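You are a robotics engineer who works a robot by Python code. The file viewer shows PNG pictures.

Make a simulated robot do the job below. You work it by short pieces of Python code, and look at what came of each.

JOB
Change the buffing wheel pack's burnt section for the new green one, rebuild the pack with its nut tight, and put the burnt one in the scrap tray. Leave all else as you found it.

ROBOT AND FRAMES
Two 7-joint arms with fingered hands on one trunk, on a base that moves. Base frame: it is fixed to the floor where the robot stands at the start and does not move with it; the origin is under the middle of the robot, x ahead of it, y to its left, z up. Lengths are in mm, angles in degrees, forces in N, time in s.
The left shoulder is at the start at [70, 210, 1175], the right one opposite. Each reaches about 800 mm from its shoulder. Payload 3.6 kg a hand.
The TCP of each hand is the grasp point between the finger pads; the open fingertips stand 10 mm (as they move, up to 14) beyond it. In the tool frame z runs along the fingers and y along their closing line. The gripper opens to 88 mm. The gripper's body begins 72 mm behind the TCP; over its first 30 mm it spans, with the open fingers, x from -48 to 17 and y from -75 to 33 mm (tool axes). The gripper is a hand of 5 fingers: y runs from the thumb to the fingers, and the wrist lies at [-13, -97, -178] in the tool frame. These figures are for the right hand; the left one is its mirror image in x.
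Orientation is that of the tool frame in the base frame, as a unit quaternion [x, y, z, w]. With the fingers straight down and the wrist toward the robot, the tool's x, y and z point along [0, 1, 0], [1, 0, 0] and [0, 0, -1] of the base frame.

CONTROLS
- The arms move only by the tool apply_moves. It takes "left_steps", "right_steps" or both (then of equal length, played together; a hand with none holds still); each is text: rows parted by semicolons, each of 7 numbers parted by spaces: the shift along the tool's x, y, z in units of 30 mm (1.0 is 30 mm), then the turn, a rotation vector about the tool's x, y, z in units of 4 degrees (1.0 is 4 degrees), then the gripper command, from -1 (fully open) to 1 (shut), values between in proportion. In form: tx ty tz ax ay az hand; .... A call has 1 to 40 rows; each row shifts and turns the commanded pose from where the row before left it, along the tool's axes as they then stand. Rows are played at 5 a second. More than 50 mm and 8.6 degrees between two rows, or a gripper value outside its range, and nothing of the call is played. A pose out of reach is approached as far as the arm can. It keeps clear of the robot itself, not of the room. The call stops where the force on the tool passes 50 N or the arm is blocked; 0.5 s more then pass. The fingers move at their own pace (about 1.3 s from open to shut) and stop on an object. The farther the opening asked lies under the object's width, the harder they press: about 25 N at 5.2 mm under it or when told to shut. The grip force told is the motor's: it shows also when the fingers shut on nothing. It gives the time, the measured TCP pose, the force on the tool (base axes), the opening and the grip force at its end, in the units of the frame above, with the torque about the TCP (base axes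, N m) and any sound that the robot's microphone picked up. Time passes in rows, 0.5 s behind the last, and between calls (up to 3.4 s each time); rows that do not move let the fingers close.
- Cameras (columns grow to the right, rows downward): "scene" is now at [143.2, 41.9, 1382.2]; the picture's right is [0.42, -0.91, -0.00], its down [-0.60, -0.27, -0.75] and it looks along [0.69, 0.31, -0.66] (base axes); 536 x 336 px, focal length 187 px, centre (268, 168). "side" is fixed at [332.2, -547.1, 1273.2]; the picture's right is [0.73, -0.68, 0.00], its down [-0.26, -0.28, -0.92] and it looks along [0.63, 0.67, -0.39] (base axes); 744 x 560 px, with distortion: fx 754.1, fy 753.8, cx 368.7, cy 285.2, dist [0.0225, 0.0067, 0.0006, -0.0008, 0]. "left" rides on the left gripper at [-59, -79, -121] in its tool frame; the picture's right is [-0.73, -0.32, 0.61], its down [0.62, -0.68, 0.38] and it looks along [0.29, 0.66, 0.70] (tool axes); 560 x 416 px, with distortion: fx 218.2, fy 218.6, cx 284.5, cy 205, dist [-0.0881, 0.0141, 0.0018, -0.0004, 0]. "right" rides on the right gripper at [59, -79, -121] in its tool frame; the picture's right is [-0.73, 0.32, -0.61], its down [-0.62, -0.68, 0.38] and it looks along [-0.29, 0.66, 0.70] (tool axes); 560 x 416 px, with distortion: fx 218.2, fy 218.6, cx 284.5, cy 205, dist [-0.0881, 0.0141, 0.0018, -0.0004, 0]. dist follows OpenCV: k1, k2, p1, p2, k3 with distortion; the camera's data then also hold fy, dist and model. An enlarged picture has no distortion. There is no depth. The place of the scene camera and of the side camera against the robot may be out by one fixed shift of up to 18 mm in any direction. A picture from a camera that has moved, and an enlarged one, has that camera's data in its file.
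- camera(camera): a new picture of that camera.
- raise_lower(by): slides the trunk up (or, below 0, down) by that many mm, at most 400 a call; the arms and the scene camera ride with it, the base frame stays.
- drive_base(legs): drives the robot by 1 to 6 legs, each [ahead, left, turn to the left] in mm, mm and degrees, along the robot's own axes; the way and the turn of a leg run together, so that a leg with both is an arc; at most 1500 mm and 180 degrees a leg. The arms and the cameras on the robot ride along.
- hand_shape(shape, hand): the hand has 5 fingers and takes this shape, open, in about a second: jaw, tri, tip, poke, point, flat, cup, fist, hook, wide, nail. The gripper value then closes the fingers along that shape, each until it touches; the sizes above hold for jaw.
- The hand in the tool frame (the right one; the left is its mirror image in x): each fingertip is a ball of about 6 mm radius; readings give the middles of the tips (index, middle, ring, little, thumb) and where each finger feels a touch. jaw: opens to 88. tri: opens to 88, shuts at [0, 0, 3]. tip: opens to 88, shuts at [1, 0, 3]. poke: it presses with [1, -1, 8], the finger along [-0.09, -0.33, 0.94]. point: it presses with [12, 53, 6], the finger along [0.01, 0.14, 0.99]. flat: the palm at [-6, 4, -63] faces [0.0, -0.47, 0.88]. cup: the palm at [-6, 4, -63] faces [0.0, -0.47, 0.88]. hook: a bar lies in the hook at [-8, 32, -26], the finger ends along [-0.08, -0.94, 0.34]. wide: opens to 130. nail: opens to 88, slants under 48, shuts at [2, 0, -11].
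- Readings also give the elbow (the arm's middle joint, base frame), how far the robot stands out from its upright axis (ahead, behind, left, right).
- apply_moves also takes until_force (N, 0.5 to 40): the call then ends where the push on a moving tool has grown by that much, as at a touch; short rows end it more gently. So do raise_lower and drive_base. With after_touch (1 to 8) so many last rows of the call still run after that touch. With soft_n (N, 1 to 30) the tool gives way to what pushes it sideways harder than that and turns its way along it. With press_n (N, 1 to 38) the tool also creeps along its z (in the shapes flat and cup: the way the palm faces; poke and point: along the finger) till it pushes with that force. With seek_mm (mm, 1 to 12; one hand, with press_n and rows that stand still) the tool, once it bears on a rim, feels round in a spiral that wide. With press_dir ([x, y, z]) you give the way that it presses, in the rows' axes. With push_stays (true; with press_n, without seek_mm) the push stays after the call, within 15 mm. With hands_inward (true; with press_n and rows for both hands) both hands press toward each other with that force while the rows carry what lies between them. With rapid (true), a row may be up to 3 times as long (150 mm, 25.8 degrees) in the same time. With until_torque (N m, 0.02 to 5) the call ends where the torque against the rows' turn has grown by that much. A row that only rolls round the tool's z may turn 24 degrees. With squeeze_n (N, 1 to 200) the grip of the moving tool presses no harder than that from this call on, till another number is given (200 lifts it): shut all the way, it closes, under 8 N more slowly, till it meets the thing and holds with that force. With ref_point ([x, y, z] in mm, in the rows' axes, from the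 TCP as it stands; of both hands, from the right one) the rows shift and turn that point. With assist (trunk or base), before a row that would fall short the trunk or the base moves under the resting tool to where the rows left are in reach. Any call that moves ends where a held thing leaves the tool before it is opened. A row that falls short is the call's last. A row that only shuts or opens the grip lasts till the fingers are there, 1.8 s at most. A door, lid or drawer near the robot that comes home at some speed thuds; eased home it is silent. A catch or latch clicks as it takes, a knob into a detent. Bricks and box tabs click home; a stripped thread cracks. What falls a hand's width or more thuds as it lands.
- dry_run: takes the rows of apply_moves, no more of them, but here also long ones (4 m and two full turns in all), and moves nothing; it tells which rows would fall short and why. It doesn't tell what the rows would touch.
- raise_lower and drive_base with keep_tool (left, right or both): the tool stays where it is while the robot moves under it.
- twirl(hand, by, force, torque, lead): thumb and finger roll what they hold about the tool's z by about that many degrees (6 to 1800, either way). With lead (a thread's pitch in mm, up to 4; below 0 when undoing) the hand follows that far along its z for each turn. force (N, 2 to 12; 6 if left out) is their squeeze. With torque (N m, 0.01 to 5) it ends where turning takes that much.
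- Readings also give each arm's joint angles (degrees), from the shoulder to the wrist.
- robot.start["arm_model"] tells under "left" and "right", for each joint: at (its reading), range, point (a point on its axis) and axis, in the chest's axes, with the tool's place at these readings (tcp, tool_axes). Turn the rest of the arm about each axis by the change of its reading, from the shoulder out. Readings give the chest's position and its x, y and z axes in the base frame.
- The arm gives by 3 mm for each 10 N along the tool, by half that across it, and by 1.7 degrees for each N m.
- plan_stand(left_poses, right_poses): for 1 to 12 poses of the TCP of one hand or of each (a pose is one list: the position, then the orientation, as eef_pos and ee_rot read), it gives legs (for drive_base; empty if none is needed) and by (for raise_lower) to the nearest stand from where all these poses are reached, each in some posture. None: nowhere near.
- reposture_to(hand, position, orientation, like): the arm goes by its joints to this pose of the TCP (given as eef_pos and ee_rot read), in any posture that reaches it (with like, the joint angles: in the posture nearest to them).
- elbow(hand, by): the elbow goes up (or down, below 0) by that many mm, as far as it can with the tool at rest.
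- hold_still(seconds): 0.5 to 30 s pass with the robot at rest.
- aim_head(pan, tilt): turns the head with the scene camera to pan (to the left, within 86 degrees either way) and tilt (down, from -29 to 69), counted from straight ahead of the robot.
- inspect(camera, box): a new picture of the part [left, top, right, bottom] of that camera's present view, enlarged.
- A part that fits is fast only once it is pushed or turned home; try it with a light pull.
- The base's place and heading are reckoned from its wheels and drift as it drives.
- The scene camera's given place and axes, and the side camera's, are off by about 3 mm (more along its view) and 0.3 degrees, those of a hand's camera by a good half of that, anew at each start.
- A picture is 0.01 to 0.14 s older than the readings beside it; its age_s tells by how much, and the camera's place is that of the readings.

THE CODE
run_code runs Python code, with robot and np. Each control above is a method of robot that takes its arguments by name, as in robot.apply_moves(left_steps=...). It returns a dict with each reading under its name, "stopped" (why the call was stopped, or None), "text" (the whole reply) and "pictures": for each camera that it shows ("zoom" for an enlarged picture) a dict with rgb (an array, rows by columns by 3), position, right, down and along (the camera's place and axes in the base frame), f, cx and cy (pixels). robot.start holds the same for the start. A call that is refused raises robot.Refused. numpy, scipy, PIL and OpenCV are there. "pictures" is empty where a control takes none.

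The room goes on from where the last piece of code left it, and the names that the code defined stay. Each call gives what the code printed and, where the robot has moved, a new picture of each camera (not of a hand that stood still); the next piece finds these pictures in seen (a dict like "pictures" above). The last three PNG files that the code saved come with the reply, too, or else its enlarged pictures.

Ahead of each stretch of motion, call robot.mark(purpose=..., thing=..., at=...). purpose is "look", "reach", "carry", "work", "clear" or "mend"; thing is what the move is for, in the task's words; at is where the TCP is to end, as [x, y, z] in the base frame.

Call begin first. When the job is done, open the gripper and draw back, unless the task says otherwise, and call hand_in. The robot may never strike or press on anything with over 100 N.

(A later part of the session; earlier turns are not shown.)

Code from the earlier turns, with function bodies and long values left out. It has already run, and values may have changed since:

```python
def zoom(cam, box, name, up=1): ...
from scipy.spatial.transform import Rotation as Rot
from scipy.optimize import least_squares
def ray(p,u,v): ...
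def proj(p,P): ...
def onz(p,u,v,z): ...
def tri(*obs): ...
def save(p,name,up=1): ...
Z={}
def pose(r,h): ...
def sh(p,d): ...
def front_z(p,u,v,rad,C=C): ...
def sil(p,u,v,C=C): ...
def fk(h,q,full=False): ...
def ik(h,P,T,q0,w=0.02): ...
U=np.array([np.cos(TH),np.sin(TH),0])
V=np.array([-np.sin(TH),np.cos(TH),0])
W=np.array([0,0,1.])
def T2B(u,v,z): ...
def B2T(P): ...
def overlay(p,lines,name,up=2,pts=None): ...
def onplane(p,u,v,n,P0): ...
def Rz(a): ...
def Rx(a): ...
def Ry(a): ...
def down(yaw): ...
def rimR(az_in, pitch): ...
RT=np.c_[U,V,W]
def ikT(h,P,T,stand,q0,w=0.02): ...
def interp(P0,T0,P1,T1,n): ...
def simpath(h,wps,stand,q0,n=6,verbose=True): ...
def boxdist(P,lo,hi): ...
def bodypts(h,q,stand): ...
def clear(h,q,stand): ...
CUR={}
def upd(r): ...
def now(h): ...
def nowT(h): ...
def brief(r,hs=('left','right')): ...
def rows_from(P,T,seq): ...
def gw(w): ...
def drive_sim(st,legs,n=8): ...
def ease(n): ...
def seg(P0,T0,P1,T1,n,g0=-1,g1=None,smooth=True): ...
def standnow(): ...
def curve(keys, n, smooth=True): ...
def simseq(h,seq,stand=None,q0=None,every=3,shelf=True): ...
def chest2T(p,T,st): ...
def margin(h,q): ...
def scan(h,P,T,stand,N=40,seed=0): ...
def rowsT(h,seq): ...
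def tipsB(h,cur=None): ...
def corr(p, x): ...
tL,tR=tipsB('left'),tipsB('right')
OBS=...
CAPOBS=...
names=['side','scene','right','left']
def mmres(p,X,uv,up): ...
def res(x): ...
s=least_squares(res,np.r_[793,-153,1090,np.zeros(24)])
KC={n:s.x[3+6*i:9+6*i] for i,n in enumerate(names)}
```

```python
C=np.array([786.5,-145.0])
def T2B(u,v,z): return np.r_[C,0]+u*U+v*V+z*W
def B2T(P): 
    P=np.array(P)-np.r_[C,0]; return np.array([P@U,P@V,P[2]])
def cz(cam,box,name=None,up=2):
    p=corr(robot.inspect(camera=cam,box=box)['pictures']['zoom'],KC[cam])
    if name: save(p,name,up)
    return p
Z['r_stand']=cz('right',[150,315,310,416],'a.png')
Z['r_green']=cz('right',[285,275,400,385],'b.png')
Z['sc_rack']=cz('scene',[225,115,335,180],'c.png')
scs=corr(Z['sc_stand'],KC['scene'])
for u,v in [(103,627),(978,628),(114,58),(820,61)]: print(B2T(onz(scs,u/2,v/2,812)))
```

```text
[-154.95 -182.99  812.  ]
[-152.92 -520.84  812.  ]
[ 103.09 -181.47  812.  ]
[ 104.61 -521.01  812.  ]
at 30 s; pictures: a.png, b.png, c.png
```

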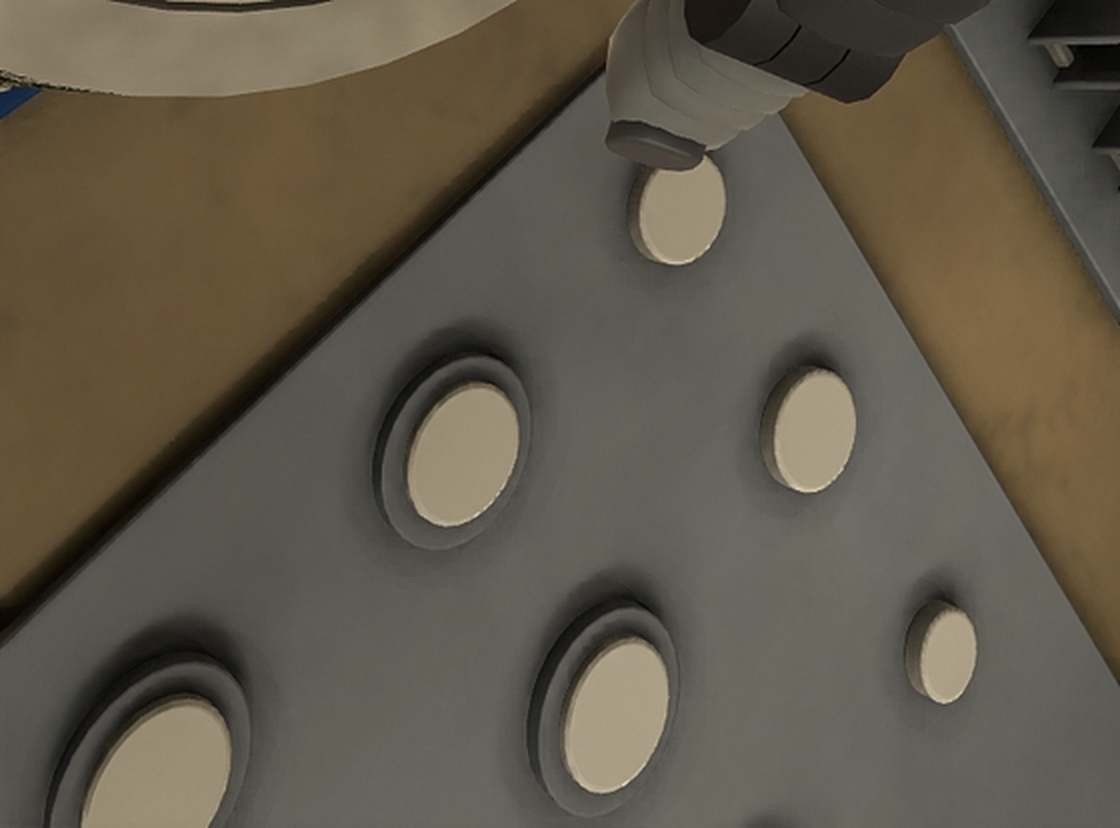

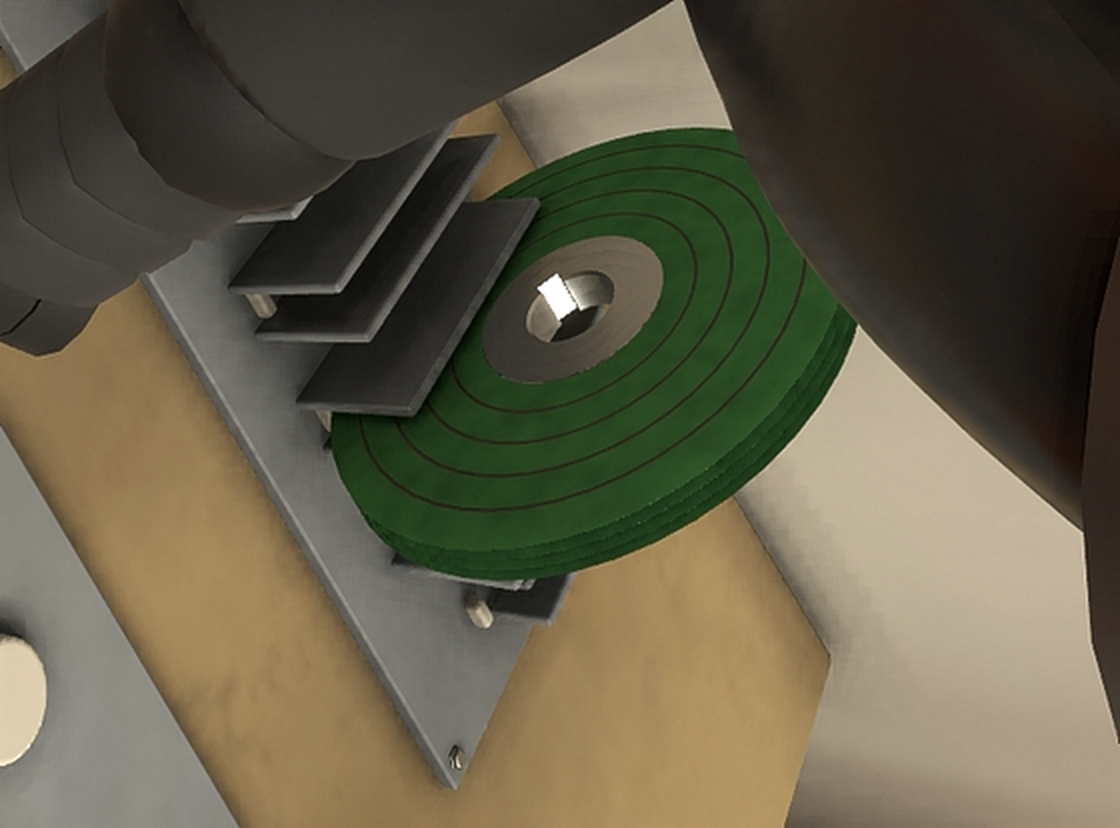

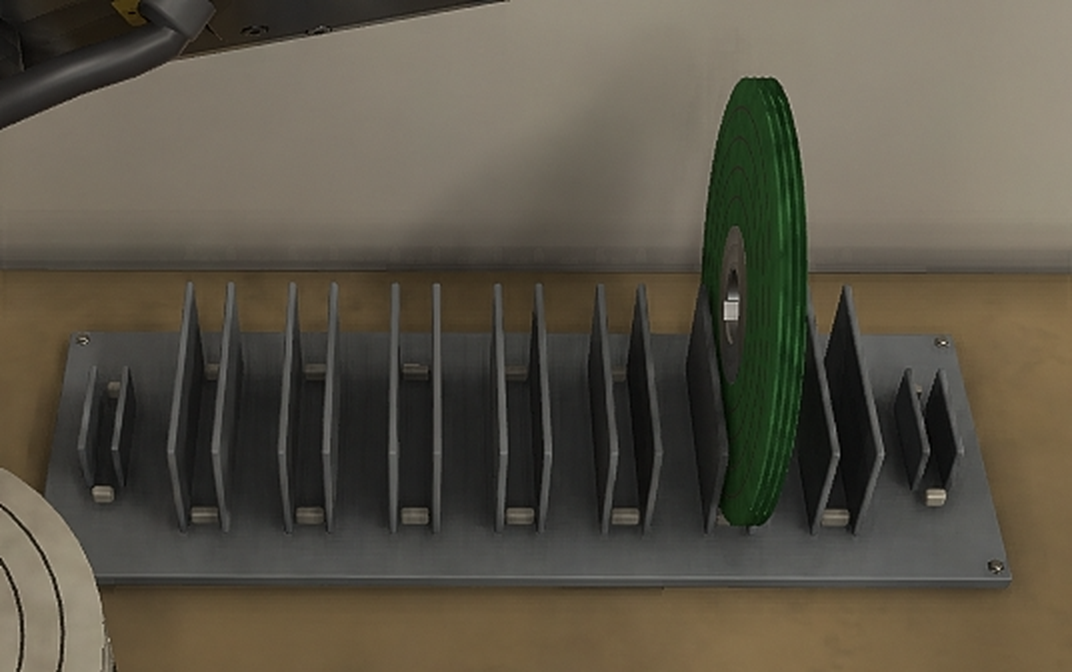

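```python
rs=Z['r_stand']
for nm,a,b in [('B1',(214,132),(682,208)),('B2',(392,133),(815,429)),('B3',(570,133),(948,652)),('M1',(217,299),(464,454)),('M2',(409,300),(617,715))]:
    X,e=tri((scs,a[0]/2,a[1]/2),(rs,b[0]/2,b[1]/2)); print(nm,B2T(X),e)
X,e=tri((Z['sc_rack'],733/2,304/2),(Z['r_green'],571/2,306/2)); print('green hub L face',B2T(X),e)
X,e=tri((Z['sc_rack'],996/2,566/2),(Z['r_green'],457/2,757/2)); print('rack bolt',B2T(X),e)
X,e=tri((Z['sc_rack'],724/2,453/2),(Z['r_green'],414/2,413/2)); print('plate top front',B2T(X),e)
for nm,(u,v),w in [('B1',(214,132),67),('B2',(392,133),67),('B3',(570,133),49),('M1',(217,299),71),('M2',(409,300),72),('M3',(601,301),72),('M4',(792,301),55),('F1',(221,495),76),('F2',(428,496),77),('F3',(634,497),78),('F4',(840,498),60)]:
    X=onz(scs,u/2,v/2,822); z=(X-scs['position'])@scs['along']; print(nm,B2T(X),round(w/2*z/scs['f'],1))
Z['sc_pegs']=cz('scene',[265,185,325,225],'a.png')
Z['l_stand']=cz('left',[365,300,465,370],'b.png')
```

```text
B1 [  56.4  -227.69  820.1 ] [1.9, 1.9]
B2 [  57.08 -309.69  819.03] [2.0, 2.0]
B3 [  57.33 -391.58  819.05] [2.4, 2.4]
M1 [ -26.13 -227.64  822.46] [1.7, 1.7]
M2 [ -26.23 -309.74  822.3 ] [2.0, 2.0]
green hub L face [ 257.33 -343.2   911.7 ] [2.3, 2.3]
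rack bolt [ 185.4  -473.18  812.17] [2.8, 2.8]
plate top front [ 201.7  -338.75  874.17] [1.9, 1.9]
B1 [  57.25 -228.5   822.  ] 30.7
B2 [  57.47 -310.16  822.  ] 30.7
B3 [  58.22 -391.96  822.  ] 22.5
M1 [ -24.4 -228.6  822. ] 30.4
M2 [ -24.17 -310.92  822.  ] 30.9
M3 [ -23.94 -393.29  822.  ] 30.9
M4 [ -23.25 -475.41  822.  ] 23.6
F1 [-107.55 -228.89  822.  ] 30.2
F2 [-107.32 -311.3   822.  ] 30.7
F3 [-107.1  -393.38  822.  ] 31.1
F4 [-106.87 -475.53  822.  ] 23.9
at 30 s; pictures: a.png, b.png
```

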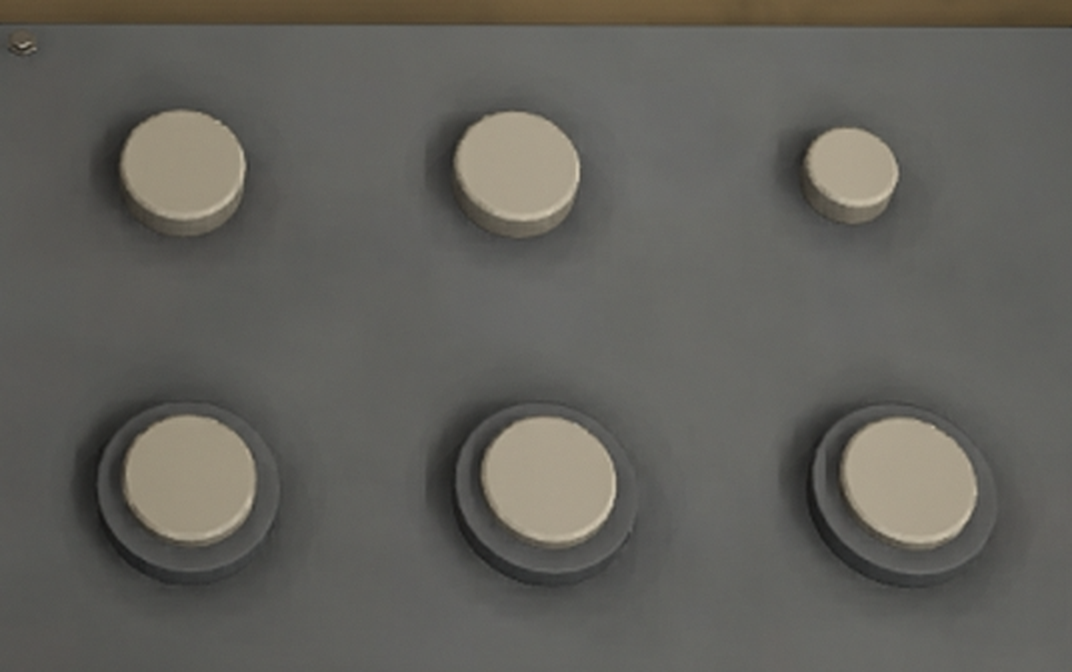

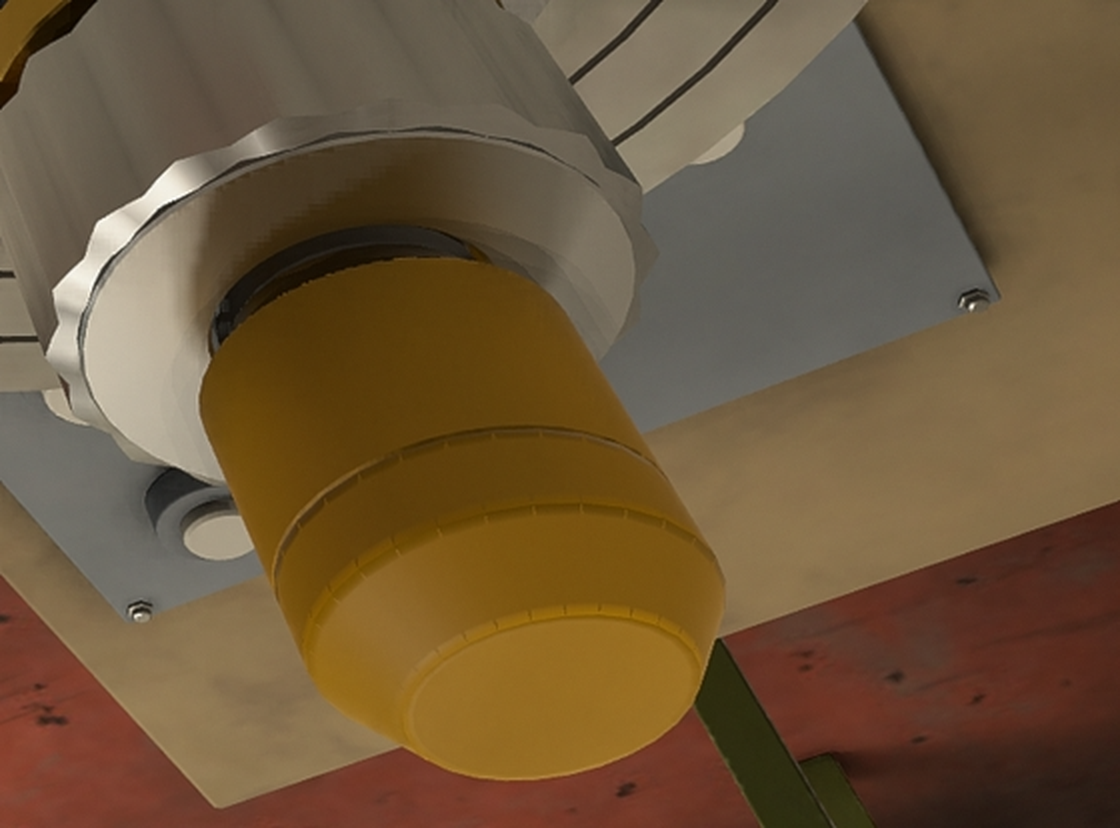

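```python
G={'left':gw(30),'right':-1}
def go(left=None,right=None,hs=None,quiet=False,**kw):
    a={}
    if left is not None and right is not None and len(left)!=len(right):
        n=max(len(left),len(right)); left=left+[left[-1]]*(n-len(left)); right=right+[right[-1]]*(n-len(right))
    if left is not None: a['left_steps']=rowsT('left',left); G['left']=left[-1][2]
    if right is not None: a['right_steps']=rowsT('right',right); G['right']=right[-1][2]
    r=upd(robot.apply_moves(**a,**kw))
    if not quiet: brief(r,hs or [h for h,s in (('left',left),('right',right)) if s is not None])
    return r
def path(h,keys,n=None,smooth=True):
    P,T=nowT(h); return curve([(P,T,G[h])]+[(np.array(p,float),t,g) for p,t,g in keys],n,smooth)
def mark(purpose,thing,P): robot.mark(purpose=purpose,thing=thing,at=[round(float(x),1) for x in T2B(*P)])
def tipsT(h): return np.array([B2T(x) for x in tipsB(h)])
mark('reach','cap on the spindle',[0,0,1079])
r=upd(robot.hand_shape(shape='tip',hand='right')); print(r['right_fingertips'], r['right_grip_width'])
seq=path('right',[([-4,-8,1125],down(25),gw(62)),([0,0,1098],down(25),gw(54))])
r=go(right=seq); print(r['right_fingertips']); print(tipsT('right'))
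```

```text
[[-0.3, 47.8, 2.0], [-6.8, -2.3, -35.2], [-20.9, -4.6, -43.7], [-30.8, -7.1, -46.9], [0.0, -50.2, 1.3]] 85.9
t 32.9 stopped: None
right T [  -1.5    0.7 1097.5] z [-0.01 -0.   -1.  ] y [ 0.91  0.43 -0.01] F [ 0.1  -0.39  0.6 ] M [0.02 0.   0.01] w 51.0 gf 0.1
   q [91.8, -8.3, -97.3, 82.3, -122.9, 69.6, -105.7] elb [-113. -344. 1312.]
  > right joints allow a turn about the tool's z of: [30.0, -40.0]
[[-0.2, 32.2, 3.5], [-6.9, -3.5, -39.4], [-21.1, -5.7, -47.0], [-29.8, -6.5, -52.4], [0.2, -31.1, 2.4]]
[[  27.71   14.16 1093.82]
 [  -1.53   -7.   1136.92]
 [   2.56  -20.77 1144.52]
 [   5.56  -28.98 1149.92]
 [ -29.75  -12.38 1095.28]]
at 33 s; pictures: scene, right, side
```

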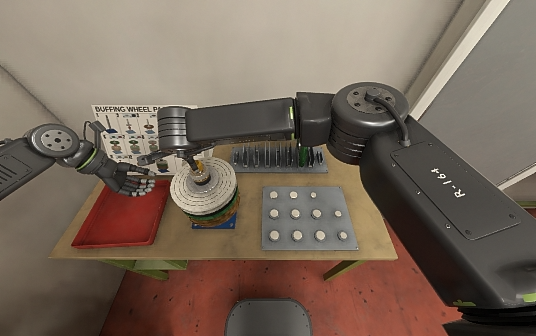

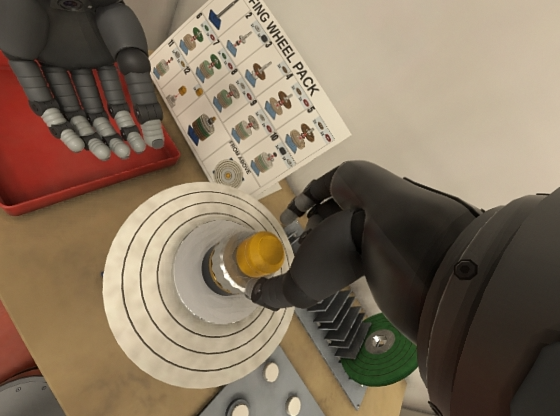

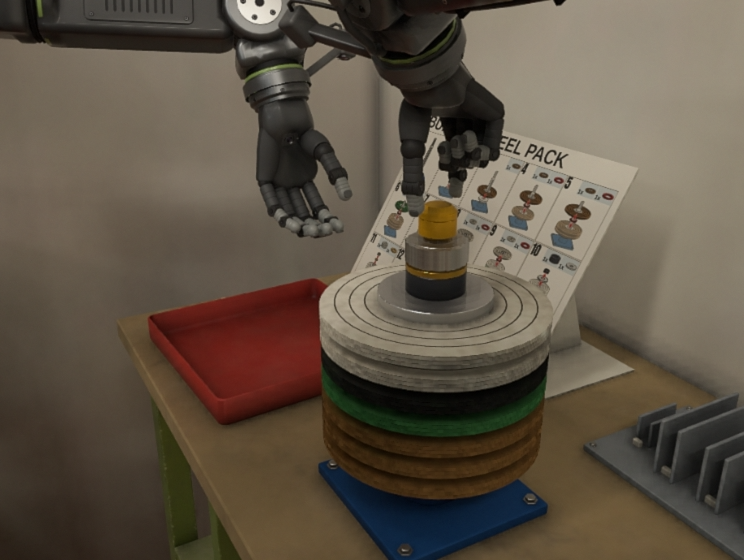

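```python
seq=path('right',[([0,0,1079],down(25),gw(50))],n=4)
seq+=[(seq[-1][0],seq[-1][1],1.0)]
r=go(right=seq,squeeze_n=14); print(r['right_fingertips']); print(tipsT('right')[[0,4]])
mark('work','pull the cap off the spindle',[0,0,1115])
P,T=nowT('right')
r=go(right=seg(P,T,P+[0,0,30],T,6,1,smooth=False),until_force=16); print(r['right_fingertips'])
Z['t']=cz('side',[370,150,505,300],'a.png',1.5)
```

```text
t 35.9 stopped: None
right T [   1.7    0.4 1078.3] z [ 0. -0. -1.] y [0.9  0.43 0.  ] F [ 0.76  1.11 -0.1 ] M [ 0.01 -0.02  0.05] w 24.6 gf 13.8
   q [89.5, -8.4, -97.9, 81.7, -125.6, 69.1, -105.6] elb [-112. -342. 1300.]
  > right_touch: [[0.2, 15.4, 3.3], -, -, -, [0.1, -17.8, 1.7]]
  > right joints allow a turn about the tool's z of: [30.0, -40.0]
[[0.0, 18.0, 3.5], [-6.8, -3.1, -45.0], [-20.0, -4.6, -49.9], [-30.1, -6.9, -54.3], [-0.3, -20.2, 2.3]]
[[  17.95    8.07 1074.84]
 [ -16.48   -8.49 1075.96]]
t 37.6 stopped: None
right T [   2.     1.4 1109.1] z [ 0. -0. -1.] y [0.91 0.42 0.  ] F [ 0.12 -0.07 -0.4 ] M [ 0.01  0.03 -0.01] w 24.0 gf 14.2
   q [92.5, -8.2, -95.4, 82.2, -122.6, 71.4, -106.6] elb [-113. -341. 1315.]
  > right_touch: [[-0.7, 13.7, 2.6], -, -, -, [-0.3, -16.5, 1.8]]
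  > right joints allow a turn about the tool's z of: [30.0, -40.0]
  > heard: pop
[[-0.1, 17.2, 3.2], [-6.6, -2.0, -48.6], [-20.9, -5.4, -54.5], [-30.8, -4.9, -59.2], [0.0, -21.1, 2.7]]
at 38 s; pictures: scene, right, side, a.png
```

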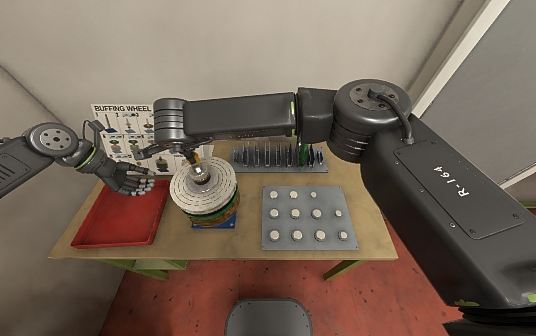

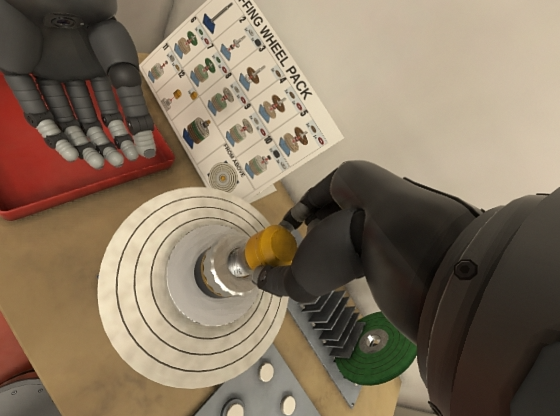

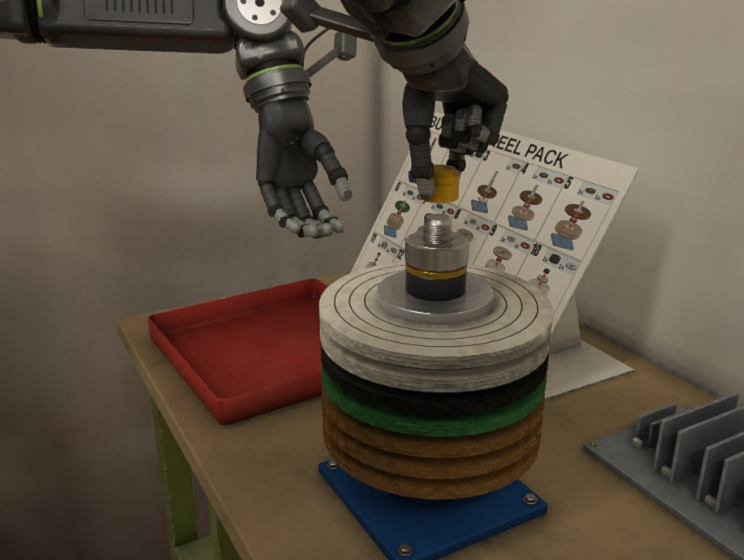

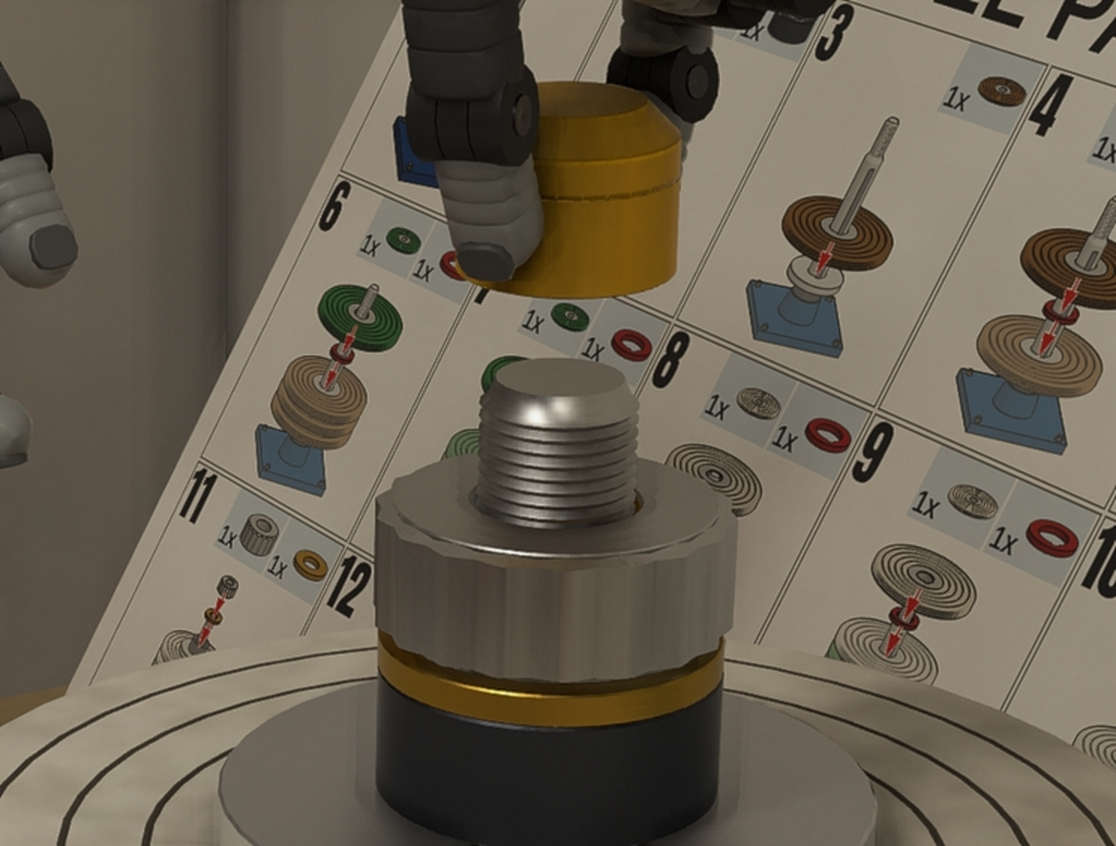

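```python
seq=path('right',[([8,-110,1105],down(25),1),([45,-330,950],down(30),1),([57,-391,856],down(30),1)])
q=simseq('right',seq,every=4)
print(robot.dry_run(right_steps=rowsT('right',seq))['text'])
```

```text
3 [   6.  -83. 1107.] err 0.0 q [  93.    7.  -96.   98. -124.   70. -106.] elb [-103. -425. 1316.] wr [ -77. -135. 1285.] 
7 [  20. -202. 1069.] err 0.0 q [  90.   29. -101.  111. -128.   62. -113.] elb [-128. -537. 1299.] wr [ -61. -257. 1247.] 
11 [  40. -306.  976.] err 0.0 q [  82.   43. -108.  106. -135.   44. -124.] elb [-170. -603. 1261.] wr [ -38. -364. 1154.] 
15 [  55. -381.  876.] err 0.0 q [  72.   45. -112.   91. -139.   25. -131.] elb [-188. -613. 1222.] wr [ -23. -440. 1054.] 
17 [  57. -391.  856.] err 0.0 q [  70.   44. -113.   86. -139.   22. -131.] elb [-189. -609. 1213.] wr [ -21. -450. 1034.] 
every row is in reach
right fingertips at the last pose, as now bent (base frame): [[766.0, -534.0, 852.0], [749.0, -546.0, 904.0], [750.0, -561.0, 910.0], [753.0, -570.0, 914.0], [730.0, -545.0, 852.0]]
at 38 s; pictures: scene, side
```

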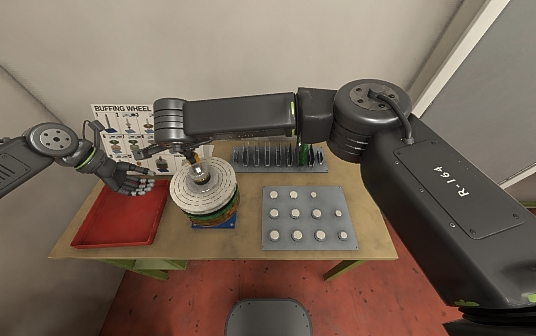

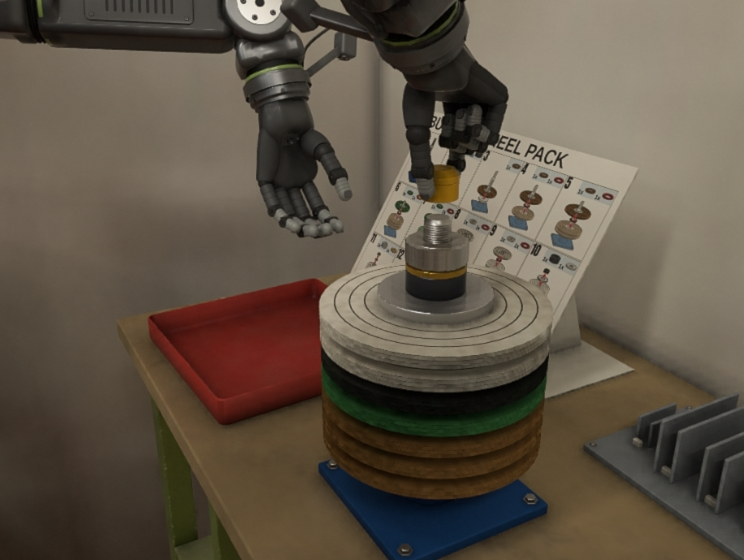

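```python
mark('carry','cap to its peg on the parts stand',[57,-391,824])
seq=path('right',[([8,-110,1105],down(25),1),([45,-330,950],down(25),1),([58,-390,858],down(25),1)])
r=go(right=seq)
def boxat(cam,P,half):
    p=corr(robot.camera(camera=cam)['pictures'][cam],KC[cam]); u,v=proj(p,T2B(*P))[0]
    H,Wd=p['rgb'].shape[:2]; asp=Wd/H
    l=np.clip(u-half*asp,0,Wd-2*half*asp); t=np.clip(v-half,0,H-2*half)
    return [int(l),int(t),int(l+2*half*asp),int(t+2*half)]
def look(cam,P,half,name=None,up=2): return cz(cam,boxat(cam,P,half),name,up)
def circ(c,r,n=48,T=np.eye(3)): return [T2B(*(np.array(c)+T@[r*np.cos(a),r*np.sin(a),0])) for a in np.linspace(0,2*np.pi,n+1)]
Z['a']=look('right',[57,-391,840],42,'a.png'); Z['b']=look('scene',[57,-391,840],25,'b.png')
```

```text
t 42.2 stopped: None
right T [  58.5 -390.   856.7] z [ 0.  0. -1.] y [0.91 0.43 0.  ] F [-0.78 -0.19 -0.2 ] M [0.01 0.01 0.05] w 23.3 gf 13.9
   q [69.4, 44.0, -111.7, 87.8, -146.1, 25.7, -121.1] elb [-190. -609. 1213.]
  > right_touch: [[-0.7, 15.2, 2.9], -, -, -, [-0.1, -17.7, 2.2]]
  > right joints allow a turn about the tool's z of: [140.0, -20.0]
at 42 s; pictures: scene, right, side, a.png, b.png
```

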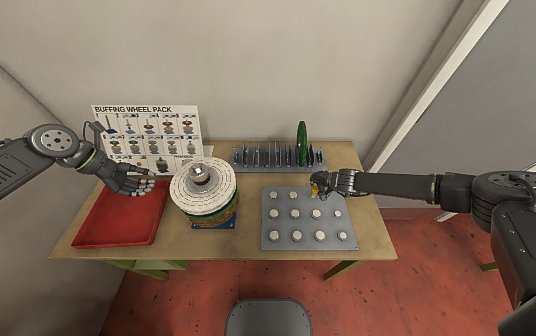

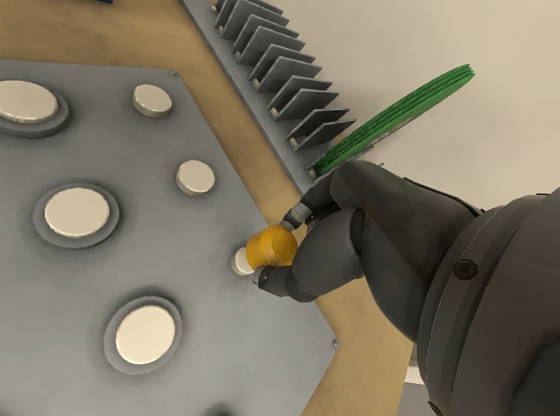

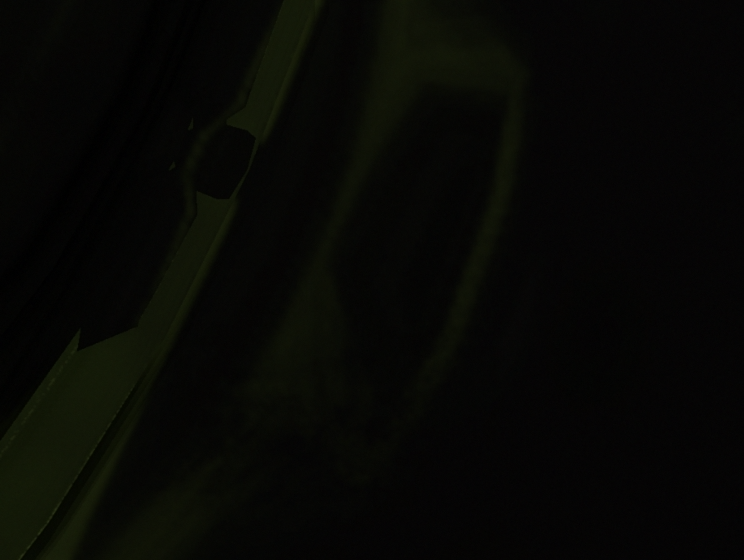

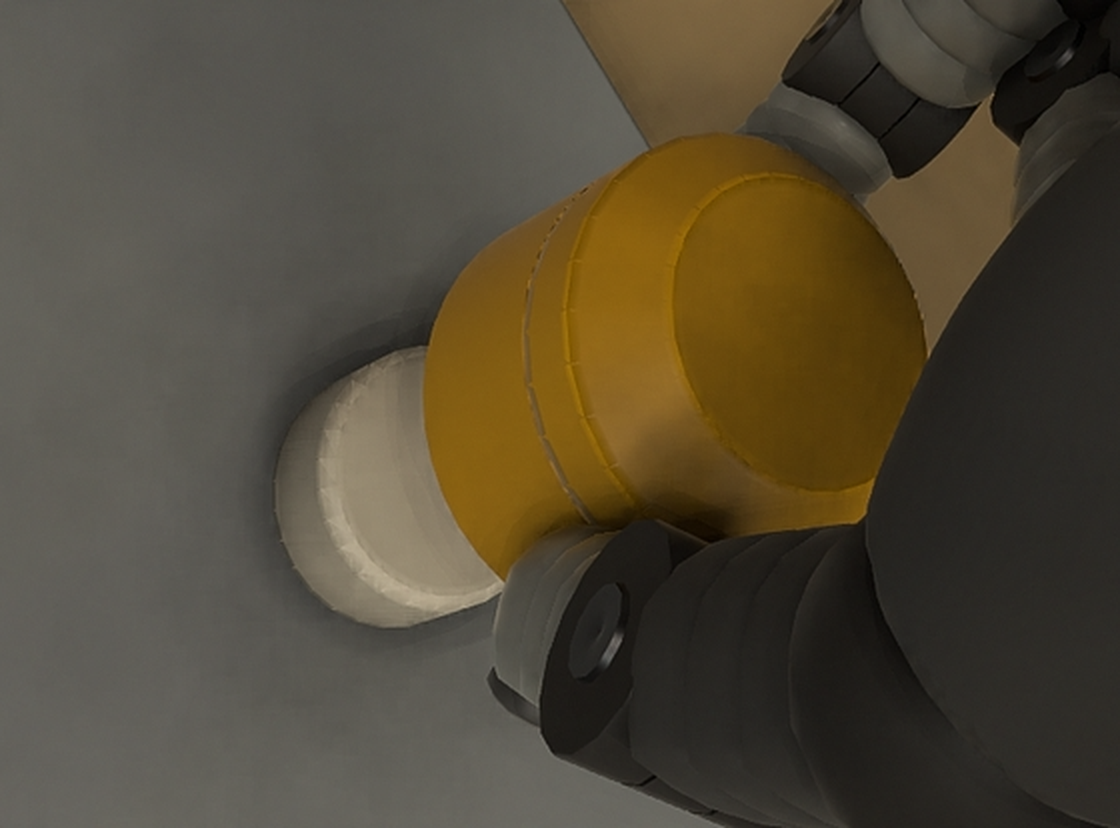

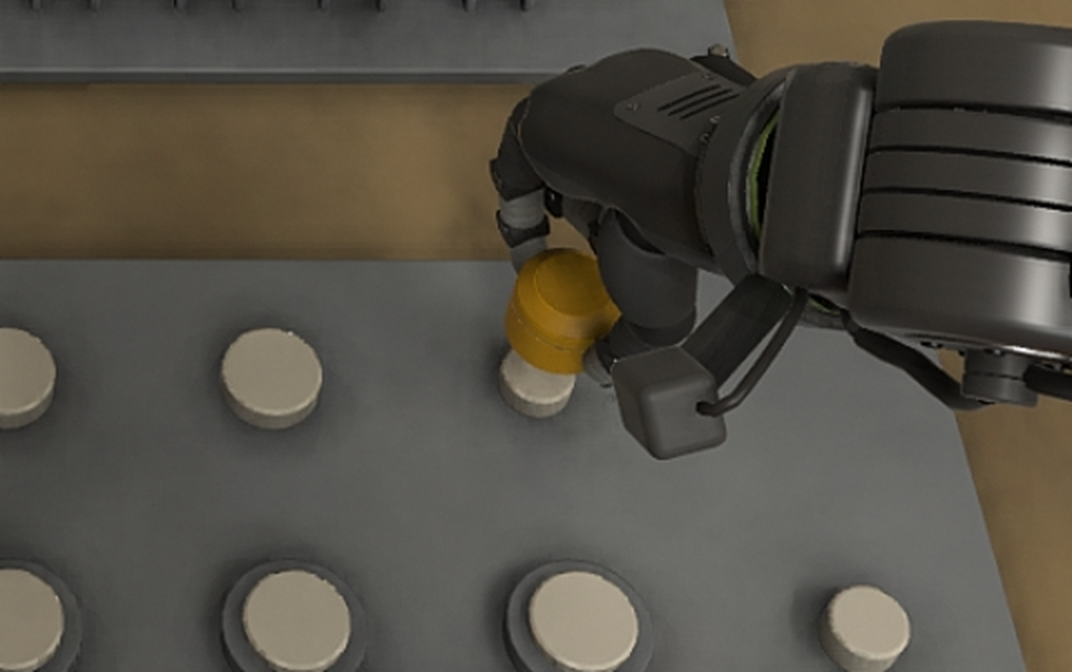

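```python
def ptcirc_res(p,up,pts,c,r,Rm=np.eye(3)):
    # distance (mm at the object) of picture points from a projected circle (bench frame centre c, axis Rm[:,2])
    a=np.linspace(0,2*np.pi,181); L=np.array(c)+(np.c_[np.cos(a),np.sin(a),0*a]*r)@Rm.T
    LB=L@RT.T+np.r_[C,0]; q=proj(p,LB); sc_=((LB.mean(0)-p['position'])@p['along'])/p['f']
    out=[]; cen=q.mean(0)
    for x in np.array(pts,float)/up:
        A=q[:-1]; B=q[1:]; t=np.clip(((x-A)*(B-A)).sum(1)/((B-A)**2).sum(1),0,1); F=A+(B-A)*t[:,None]
        d=np.linalg.norm(F-x,axis=1); i=d.argmin(); sg=np.sign((x-F[i])@(F[i]-cen)); out.append(d[i]*sg*sc_)
    return out
def tiltR(a,b): return Rot.from_rotvec(np.radians([a,b,0])).as_matrix()
def fitobj(obs,x0,free='uvz',prior=None,verbose=True):
    # obs: (picture, up, points, radius, dz); x0=[u,v,z,tilt about u, tilt about v]
    x0=np.r_[np.array(x0,float),np.zeros(5-len(x0))]; idx=['uvzab'.index(c) for c in free]
    def f(y):
        x=x0.copy(); x[idx]=y; Rm=tiltR(x[3],x[4]); o=[]
        for p,up,pts,r,dz in obs: o+=ptcirc_res(p,up,pts,x[:3]+Rm[:,2]*dz,r,Rm)
        return o
    s=least_squares(f,x0[idx],diff_step=None,x_scale=1.0); x=x0.copy(); x[idx]=s.x
    if verbose: print('fit',x,'rms',round(float(np.sqrt(np.mean(s.fun**2))),2))
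    return x
A,B=Z['a'],Z['b']
capx=fitobj([(A,2,[(672,290),(690,215),(765,174),(715,435),(830,491)],11,24),(A,2,[(425,400),(450,290),(460,520),(500,578)],16,0),(A,2,[(567,310),(600,200),(600,440),(635,505)],16,19),
 (B,2,[(510,335),(530,365),(565,374)],16,0),(B,2,[(531,280),(565,250),(565,313)],11,24)],[57,-391,844],'uvzab')
pegx=fitobj([(A,2,[(275,490),(300,410),(300,575),(390,627)],11.3,-10),(A,2,[(318,480),(345,385),(350,565),(440,617)],11.3,-0.7),(B,2,[(510,405),(538,417),(565,408)],11.3,-10)],[57,-391,820])
```

```text
fit [  56.3  -393.18  848.27   -3.35   -0.91] rms 1.13
fit [  50.44 -389.97  834.88    0.      0.  ] rms 0.71
at 42 s; pictures: none, as the robot has not moved
```

```python
capA=[(A,2,[(672,290),(690,215),(765,174),(715,435),(830,491)],11,24),(A,2,[(425,400),(450,290),(460,520),(500,578)],16,0),(A,2,[(567,310),(600,200),(600,440),(635,505)],16,19)]
capB=[(B,2,[(510,335),(530,365),(565,374)],16,0),(B,2,[(531,280),(565,250),(565,313)],11,24)]
pegA=[(A,2,[(275,490),(300,410),(300,575),(390,627)],11.3,-10),(A,2,[(318,480),(345,385),(350,565),(440,617)],11.3,-0.7)]
pegB=[(B,2,[(510,405),(538,417),(565,408)],11.3,-10)]
fitobj(capA,[57,-391,844],'uv'); fitobj(capA,[57,-391,844],'uvab'); fitobj(pegA,[57,-391,820],'uv');fitobj(pegA,[57,-391,820],'uvz')
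fitobj(capB,[57,-391,844],'uv'); fitobj(pegB,[57,-391,820],'uv')
Rf=corr(seen['right'],KC['right'])
Z['m']=cz('right',[0,60,230,390],'a.png',2)
print(tipsT('right')[[0,4]].mean(0))
```

```text
fit [  57.86 -392.29  844.      0.      0.  ] rms 0.21
fit [  57.62 -392.47  844.     -0.48    0.65] rms 0.19
fit [  57.27 -391.72  820.      0.      0.  ] rms 0.28
fit [  58.38 -391.96  817.74    0.      0.  ] rms 0.28
fit [  60.98 -393.58  844.      0.      0.  ] rms 0.77
fit [  59.93 -393.87  820.      0.      0.  ] rms 0.05
[  56.98 -391.55  853.5 ]
at 42 s; pictures: a.png
```

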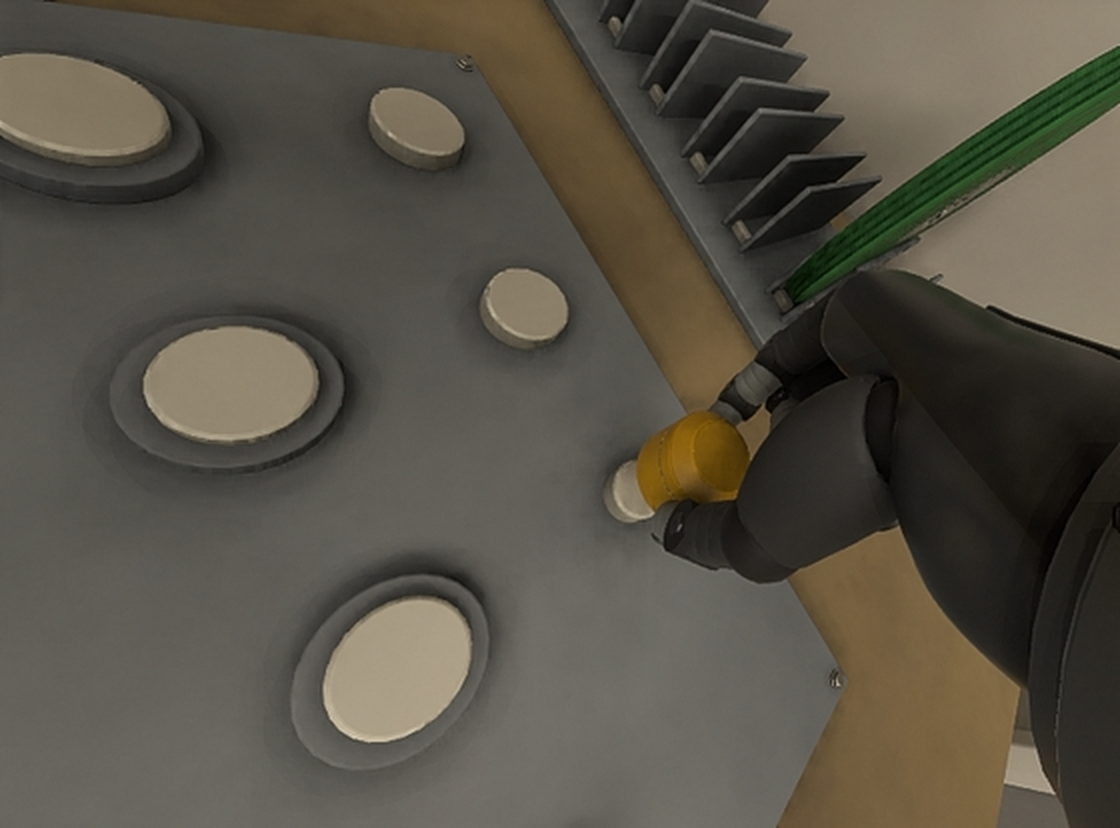

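```python
Z['r_green2']=cz('right',[295,50,490,195],'b.png'); Z['r_pegs']=Z['m']
P,T=nowT('right')
seq=seg(P,T,P+[-0.6,0.5,-18],T,3,1,smooth=False)+seg(P+[-0.6,0.5,-18],T,[P[0]-0.6,P[1]+0.5,819],T,6,1,smooth=False)
r=go(right=seq,until_force=3)
Z['a']=look('right',[57,-391,820],42,'a.png')
```

```text
t 45.0 stopped: stopped in row 9 (right hand): the force on the tool changed by as much as was asked; the commanded pose now lies on the row's line, as far along as the tool got
right T [  59.2 -390.7  822. ] z [ 0.  0. -1.] y [0.91 0.43 0.  ] F [0.15 0.24 0.9 ] M [-0.04 -0.02  0.  ] w 23.3 gf 14.1
   q [64.1, 40.9, -110.0, 81.0, -149.5, 22.4, -119.9] elb [-190. -598. 1188.]
  > right_touch: [[0.5, 15.8, 3.7], -, -, -, [-1.1, -16.8, 2.1]]
  > right joints allow a turn about the tool's z of: [140.0, -20.0]
  > stopped in row 9 (right hand): the force on the tool changed by as much as was asked; the commanded pose now lies on the row's line, as far along as the tool got
at 45 s; pictures: scene, right, side, b.png, a.png
```

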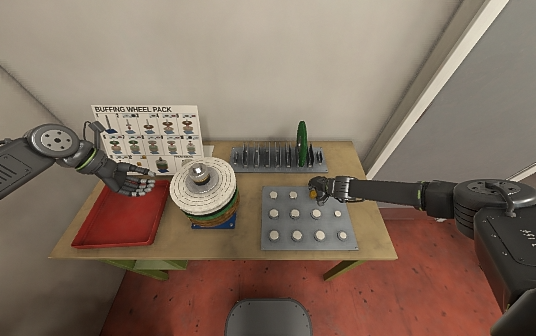

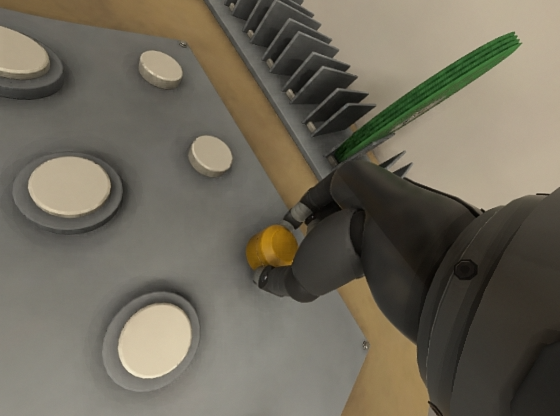

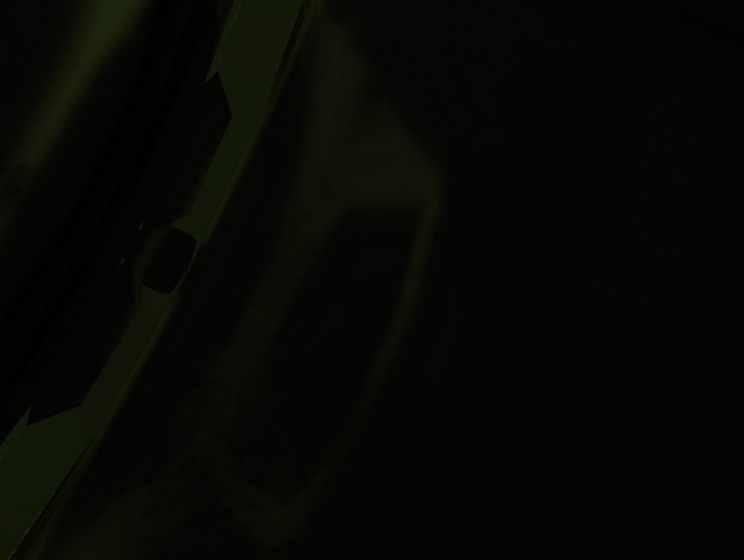

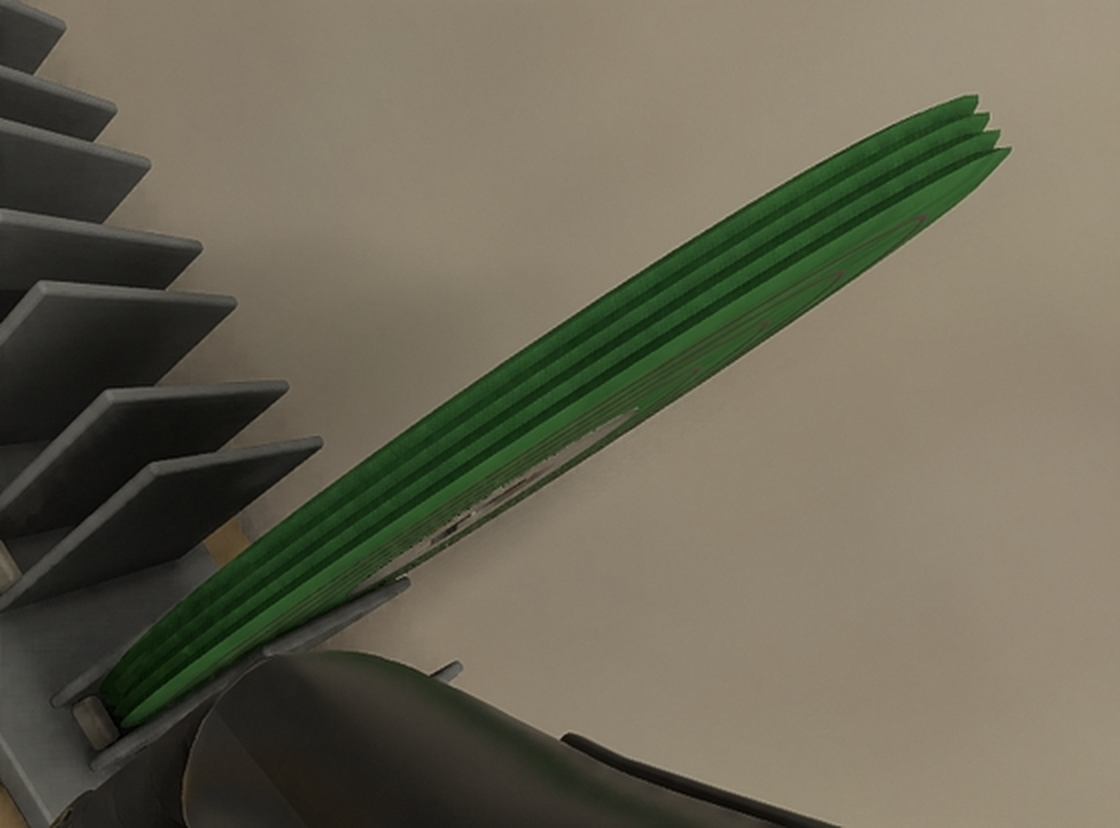

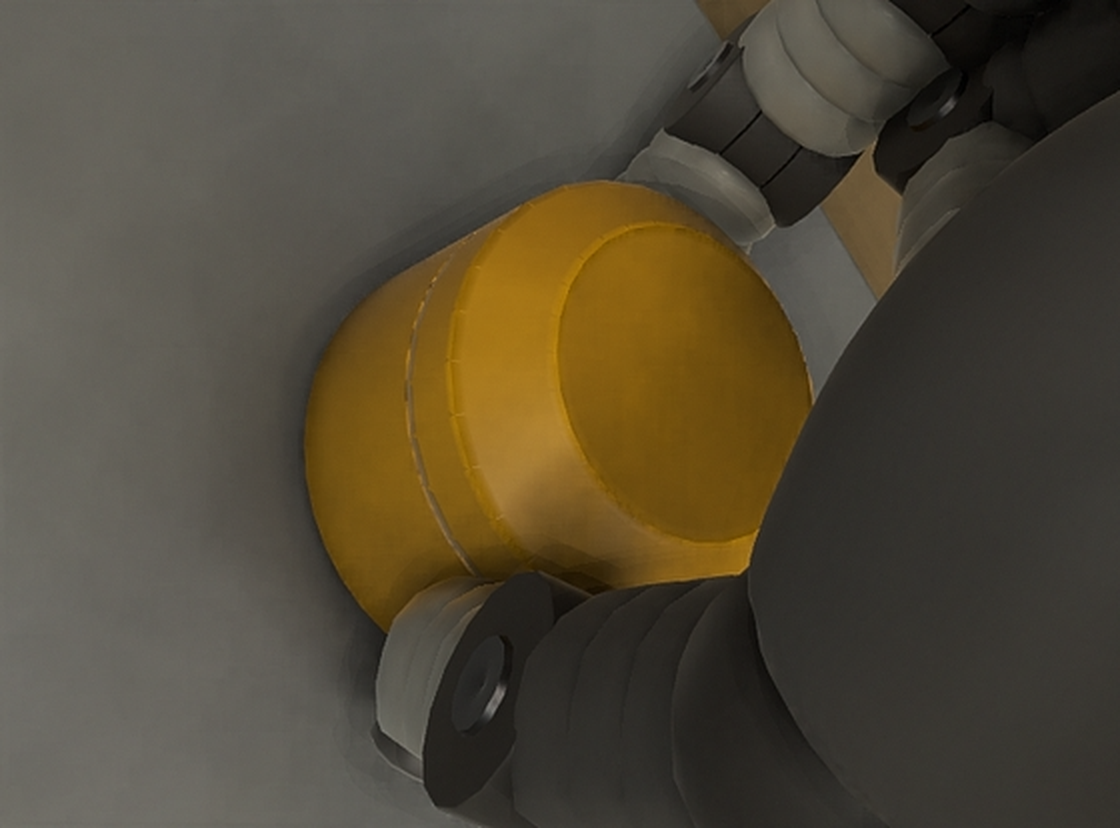

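```python
CAPSEAT=nowT('right')
mark('clear','cap',[57,-391,870])
P,T=nowT('right')
seq=[(P,T,gw(48))]
G['right']=gw(48)
seq+=path('right',[([57,-388,880],T,gw(50)),([35,-280,1020],down(22),gw(60)),([5,-90,1108],down(15),gw(72)),([0,-8,1104],down(10),gw(74)),([0,0,1075],down(10),gw(74))])
q=simseq('right',seq,every=6)
r=go(right=seq[:5],quiet=True) if False else None
mark('reach','nut of the pack',[0,0,1055])
r=go(right=seq); print(r['right_fingertips']); print(tipsT('right')[[0,1,4]])
```

```text
5 [  52. -369.  931.] err 0.0 q [  78.   47. -111.  100. -140.   36. -122.] elb [-189. -622. 1250.] wr [ -31. -420. 1109.] 
11 [  23. -218. 1063.] err 0.0 q [  90.   29. -102.  111. -131.   65. -105.] elb [-129. -541. 1300.] wr [ -64. -262. 1241.] 
17 [   0.  -21. 1106.] err 0.0 q [  92.   -8.  -96.   84. -124.   79.  -94.] elb [-112. -342. 1314.] wr [ -92.  -52. 1284.] 
20 [   0.   -0. 1075.] err 0.0 q [  89.  -13.  -99.   77. -127.   78.  -92.] elb [-119. -318. 1296.] wr [ -93.  -29. 1253.] 
t 51.5 stopped: None
right T [  -1.4   -1.1 1073.6] z [ 0.    0.01 -1.  ] y [0.98 0.17 0.01] F [ 0.34 -0.12  0.  ] M [0.   0.02 0.  ] w 75.9 gf 0.1
   q [91.0, -12.9, -100.7, 79.0, -125.1, 76.4, -89.8] elb [-119. -323. 1306.]
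  > right joints allow a turn about the tool's z of: [20.0, -60.0]
[[-0.3, 43.5, 3.9], [-7.5, -3.6, -39.3], [-21.2, -5.6, -47.3], [-30.5, -7.1, -52.4], [0.2, -43.9, 3.2]]
[[  41.52    6.21 1069.94]
 [  -3.8    -9.34 1112.84]
 [ -44.64   -8.46 1070.16]]
at 52 s; pictures: scene, right, side
```

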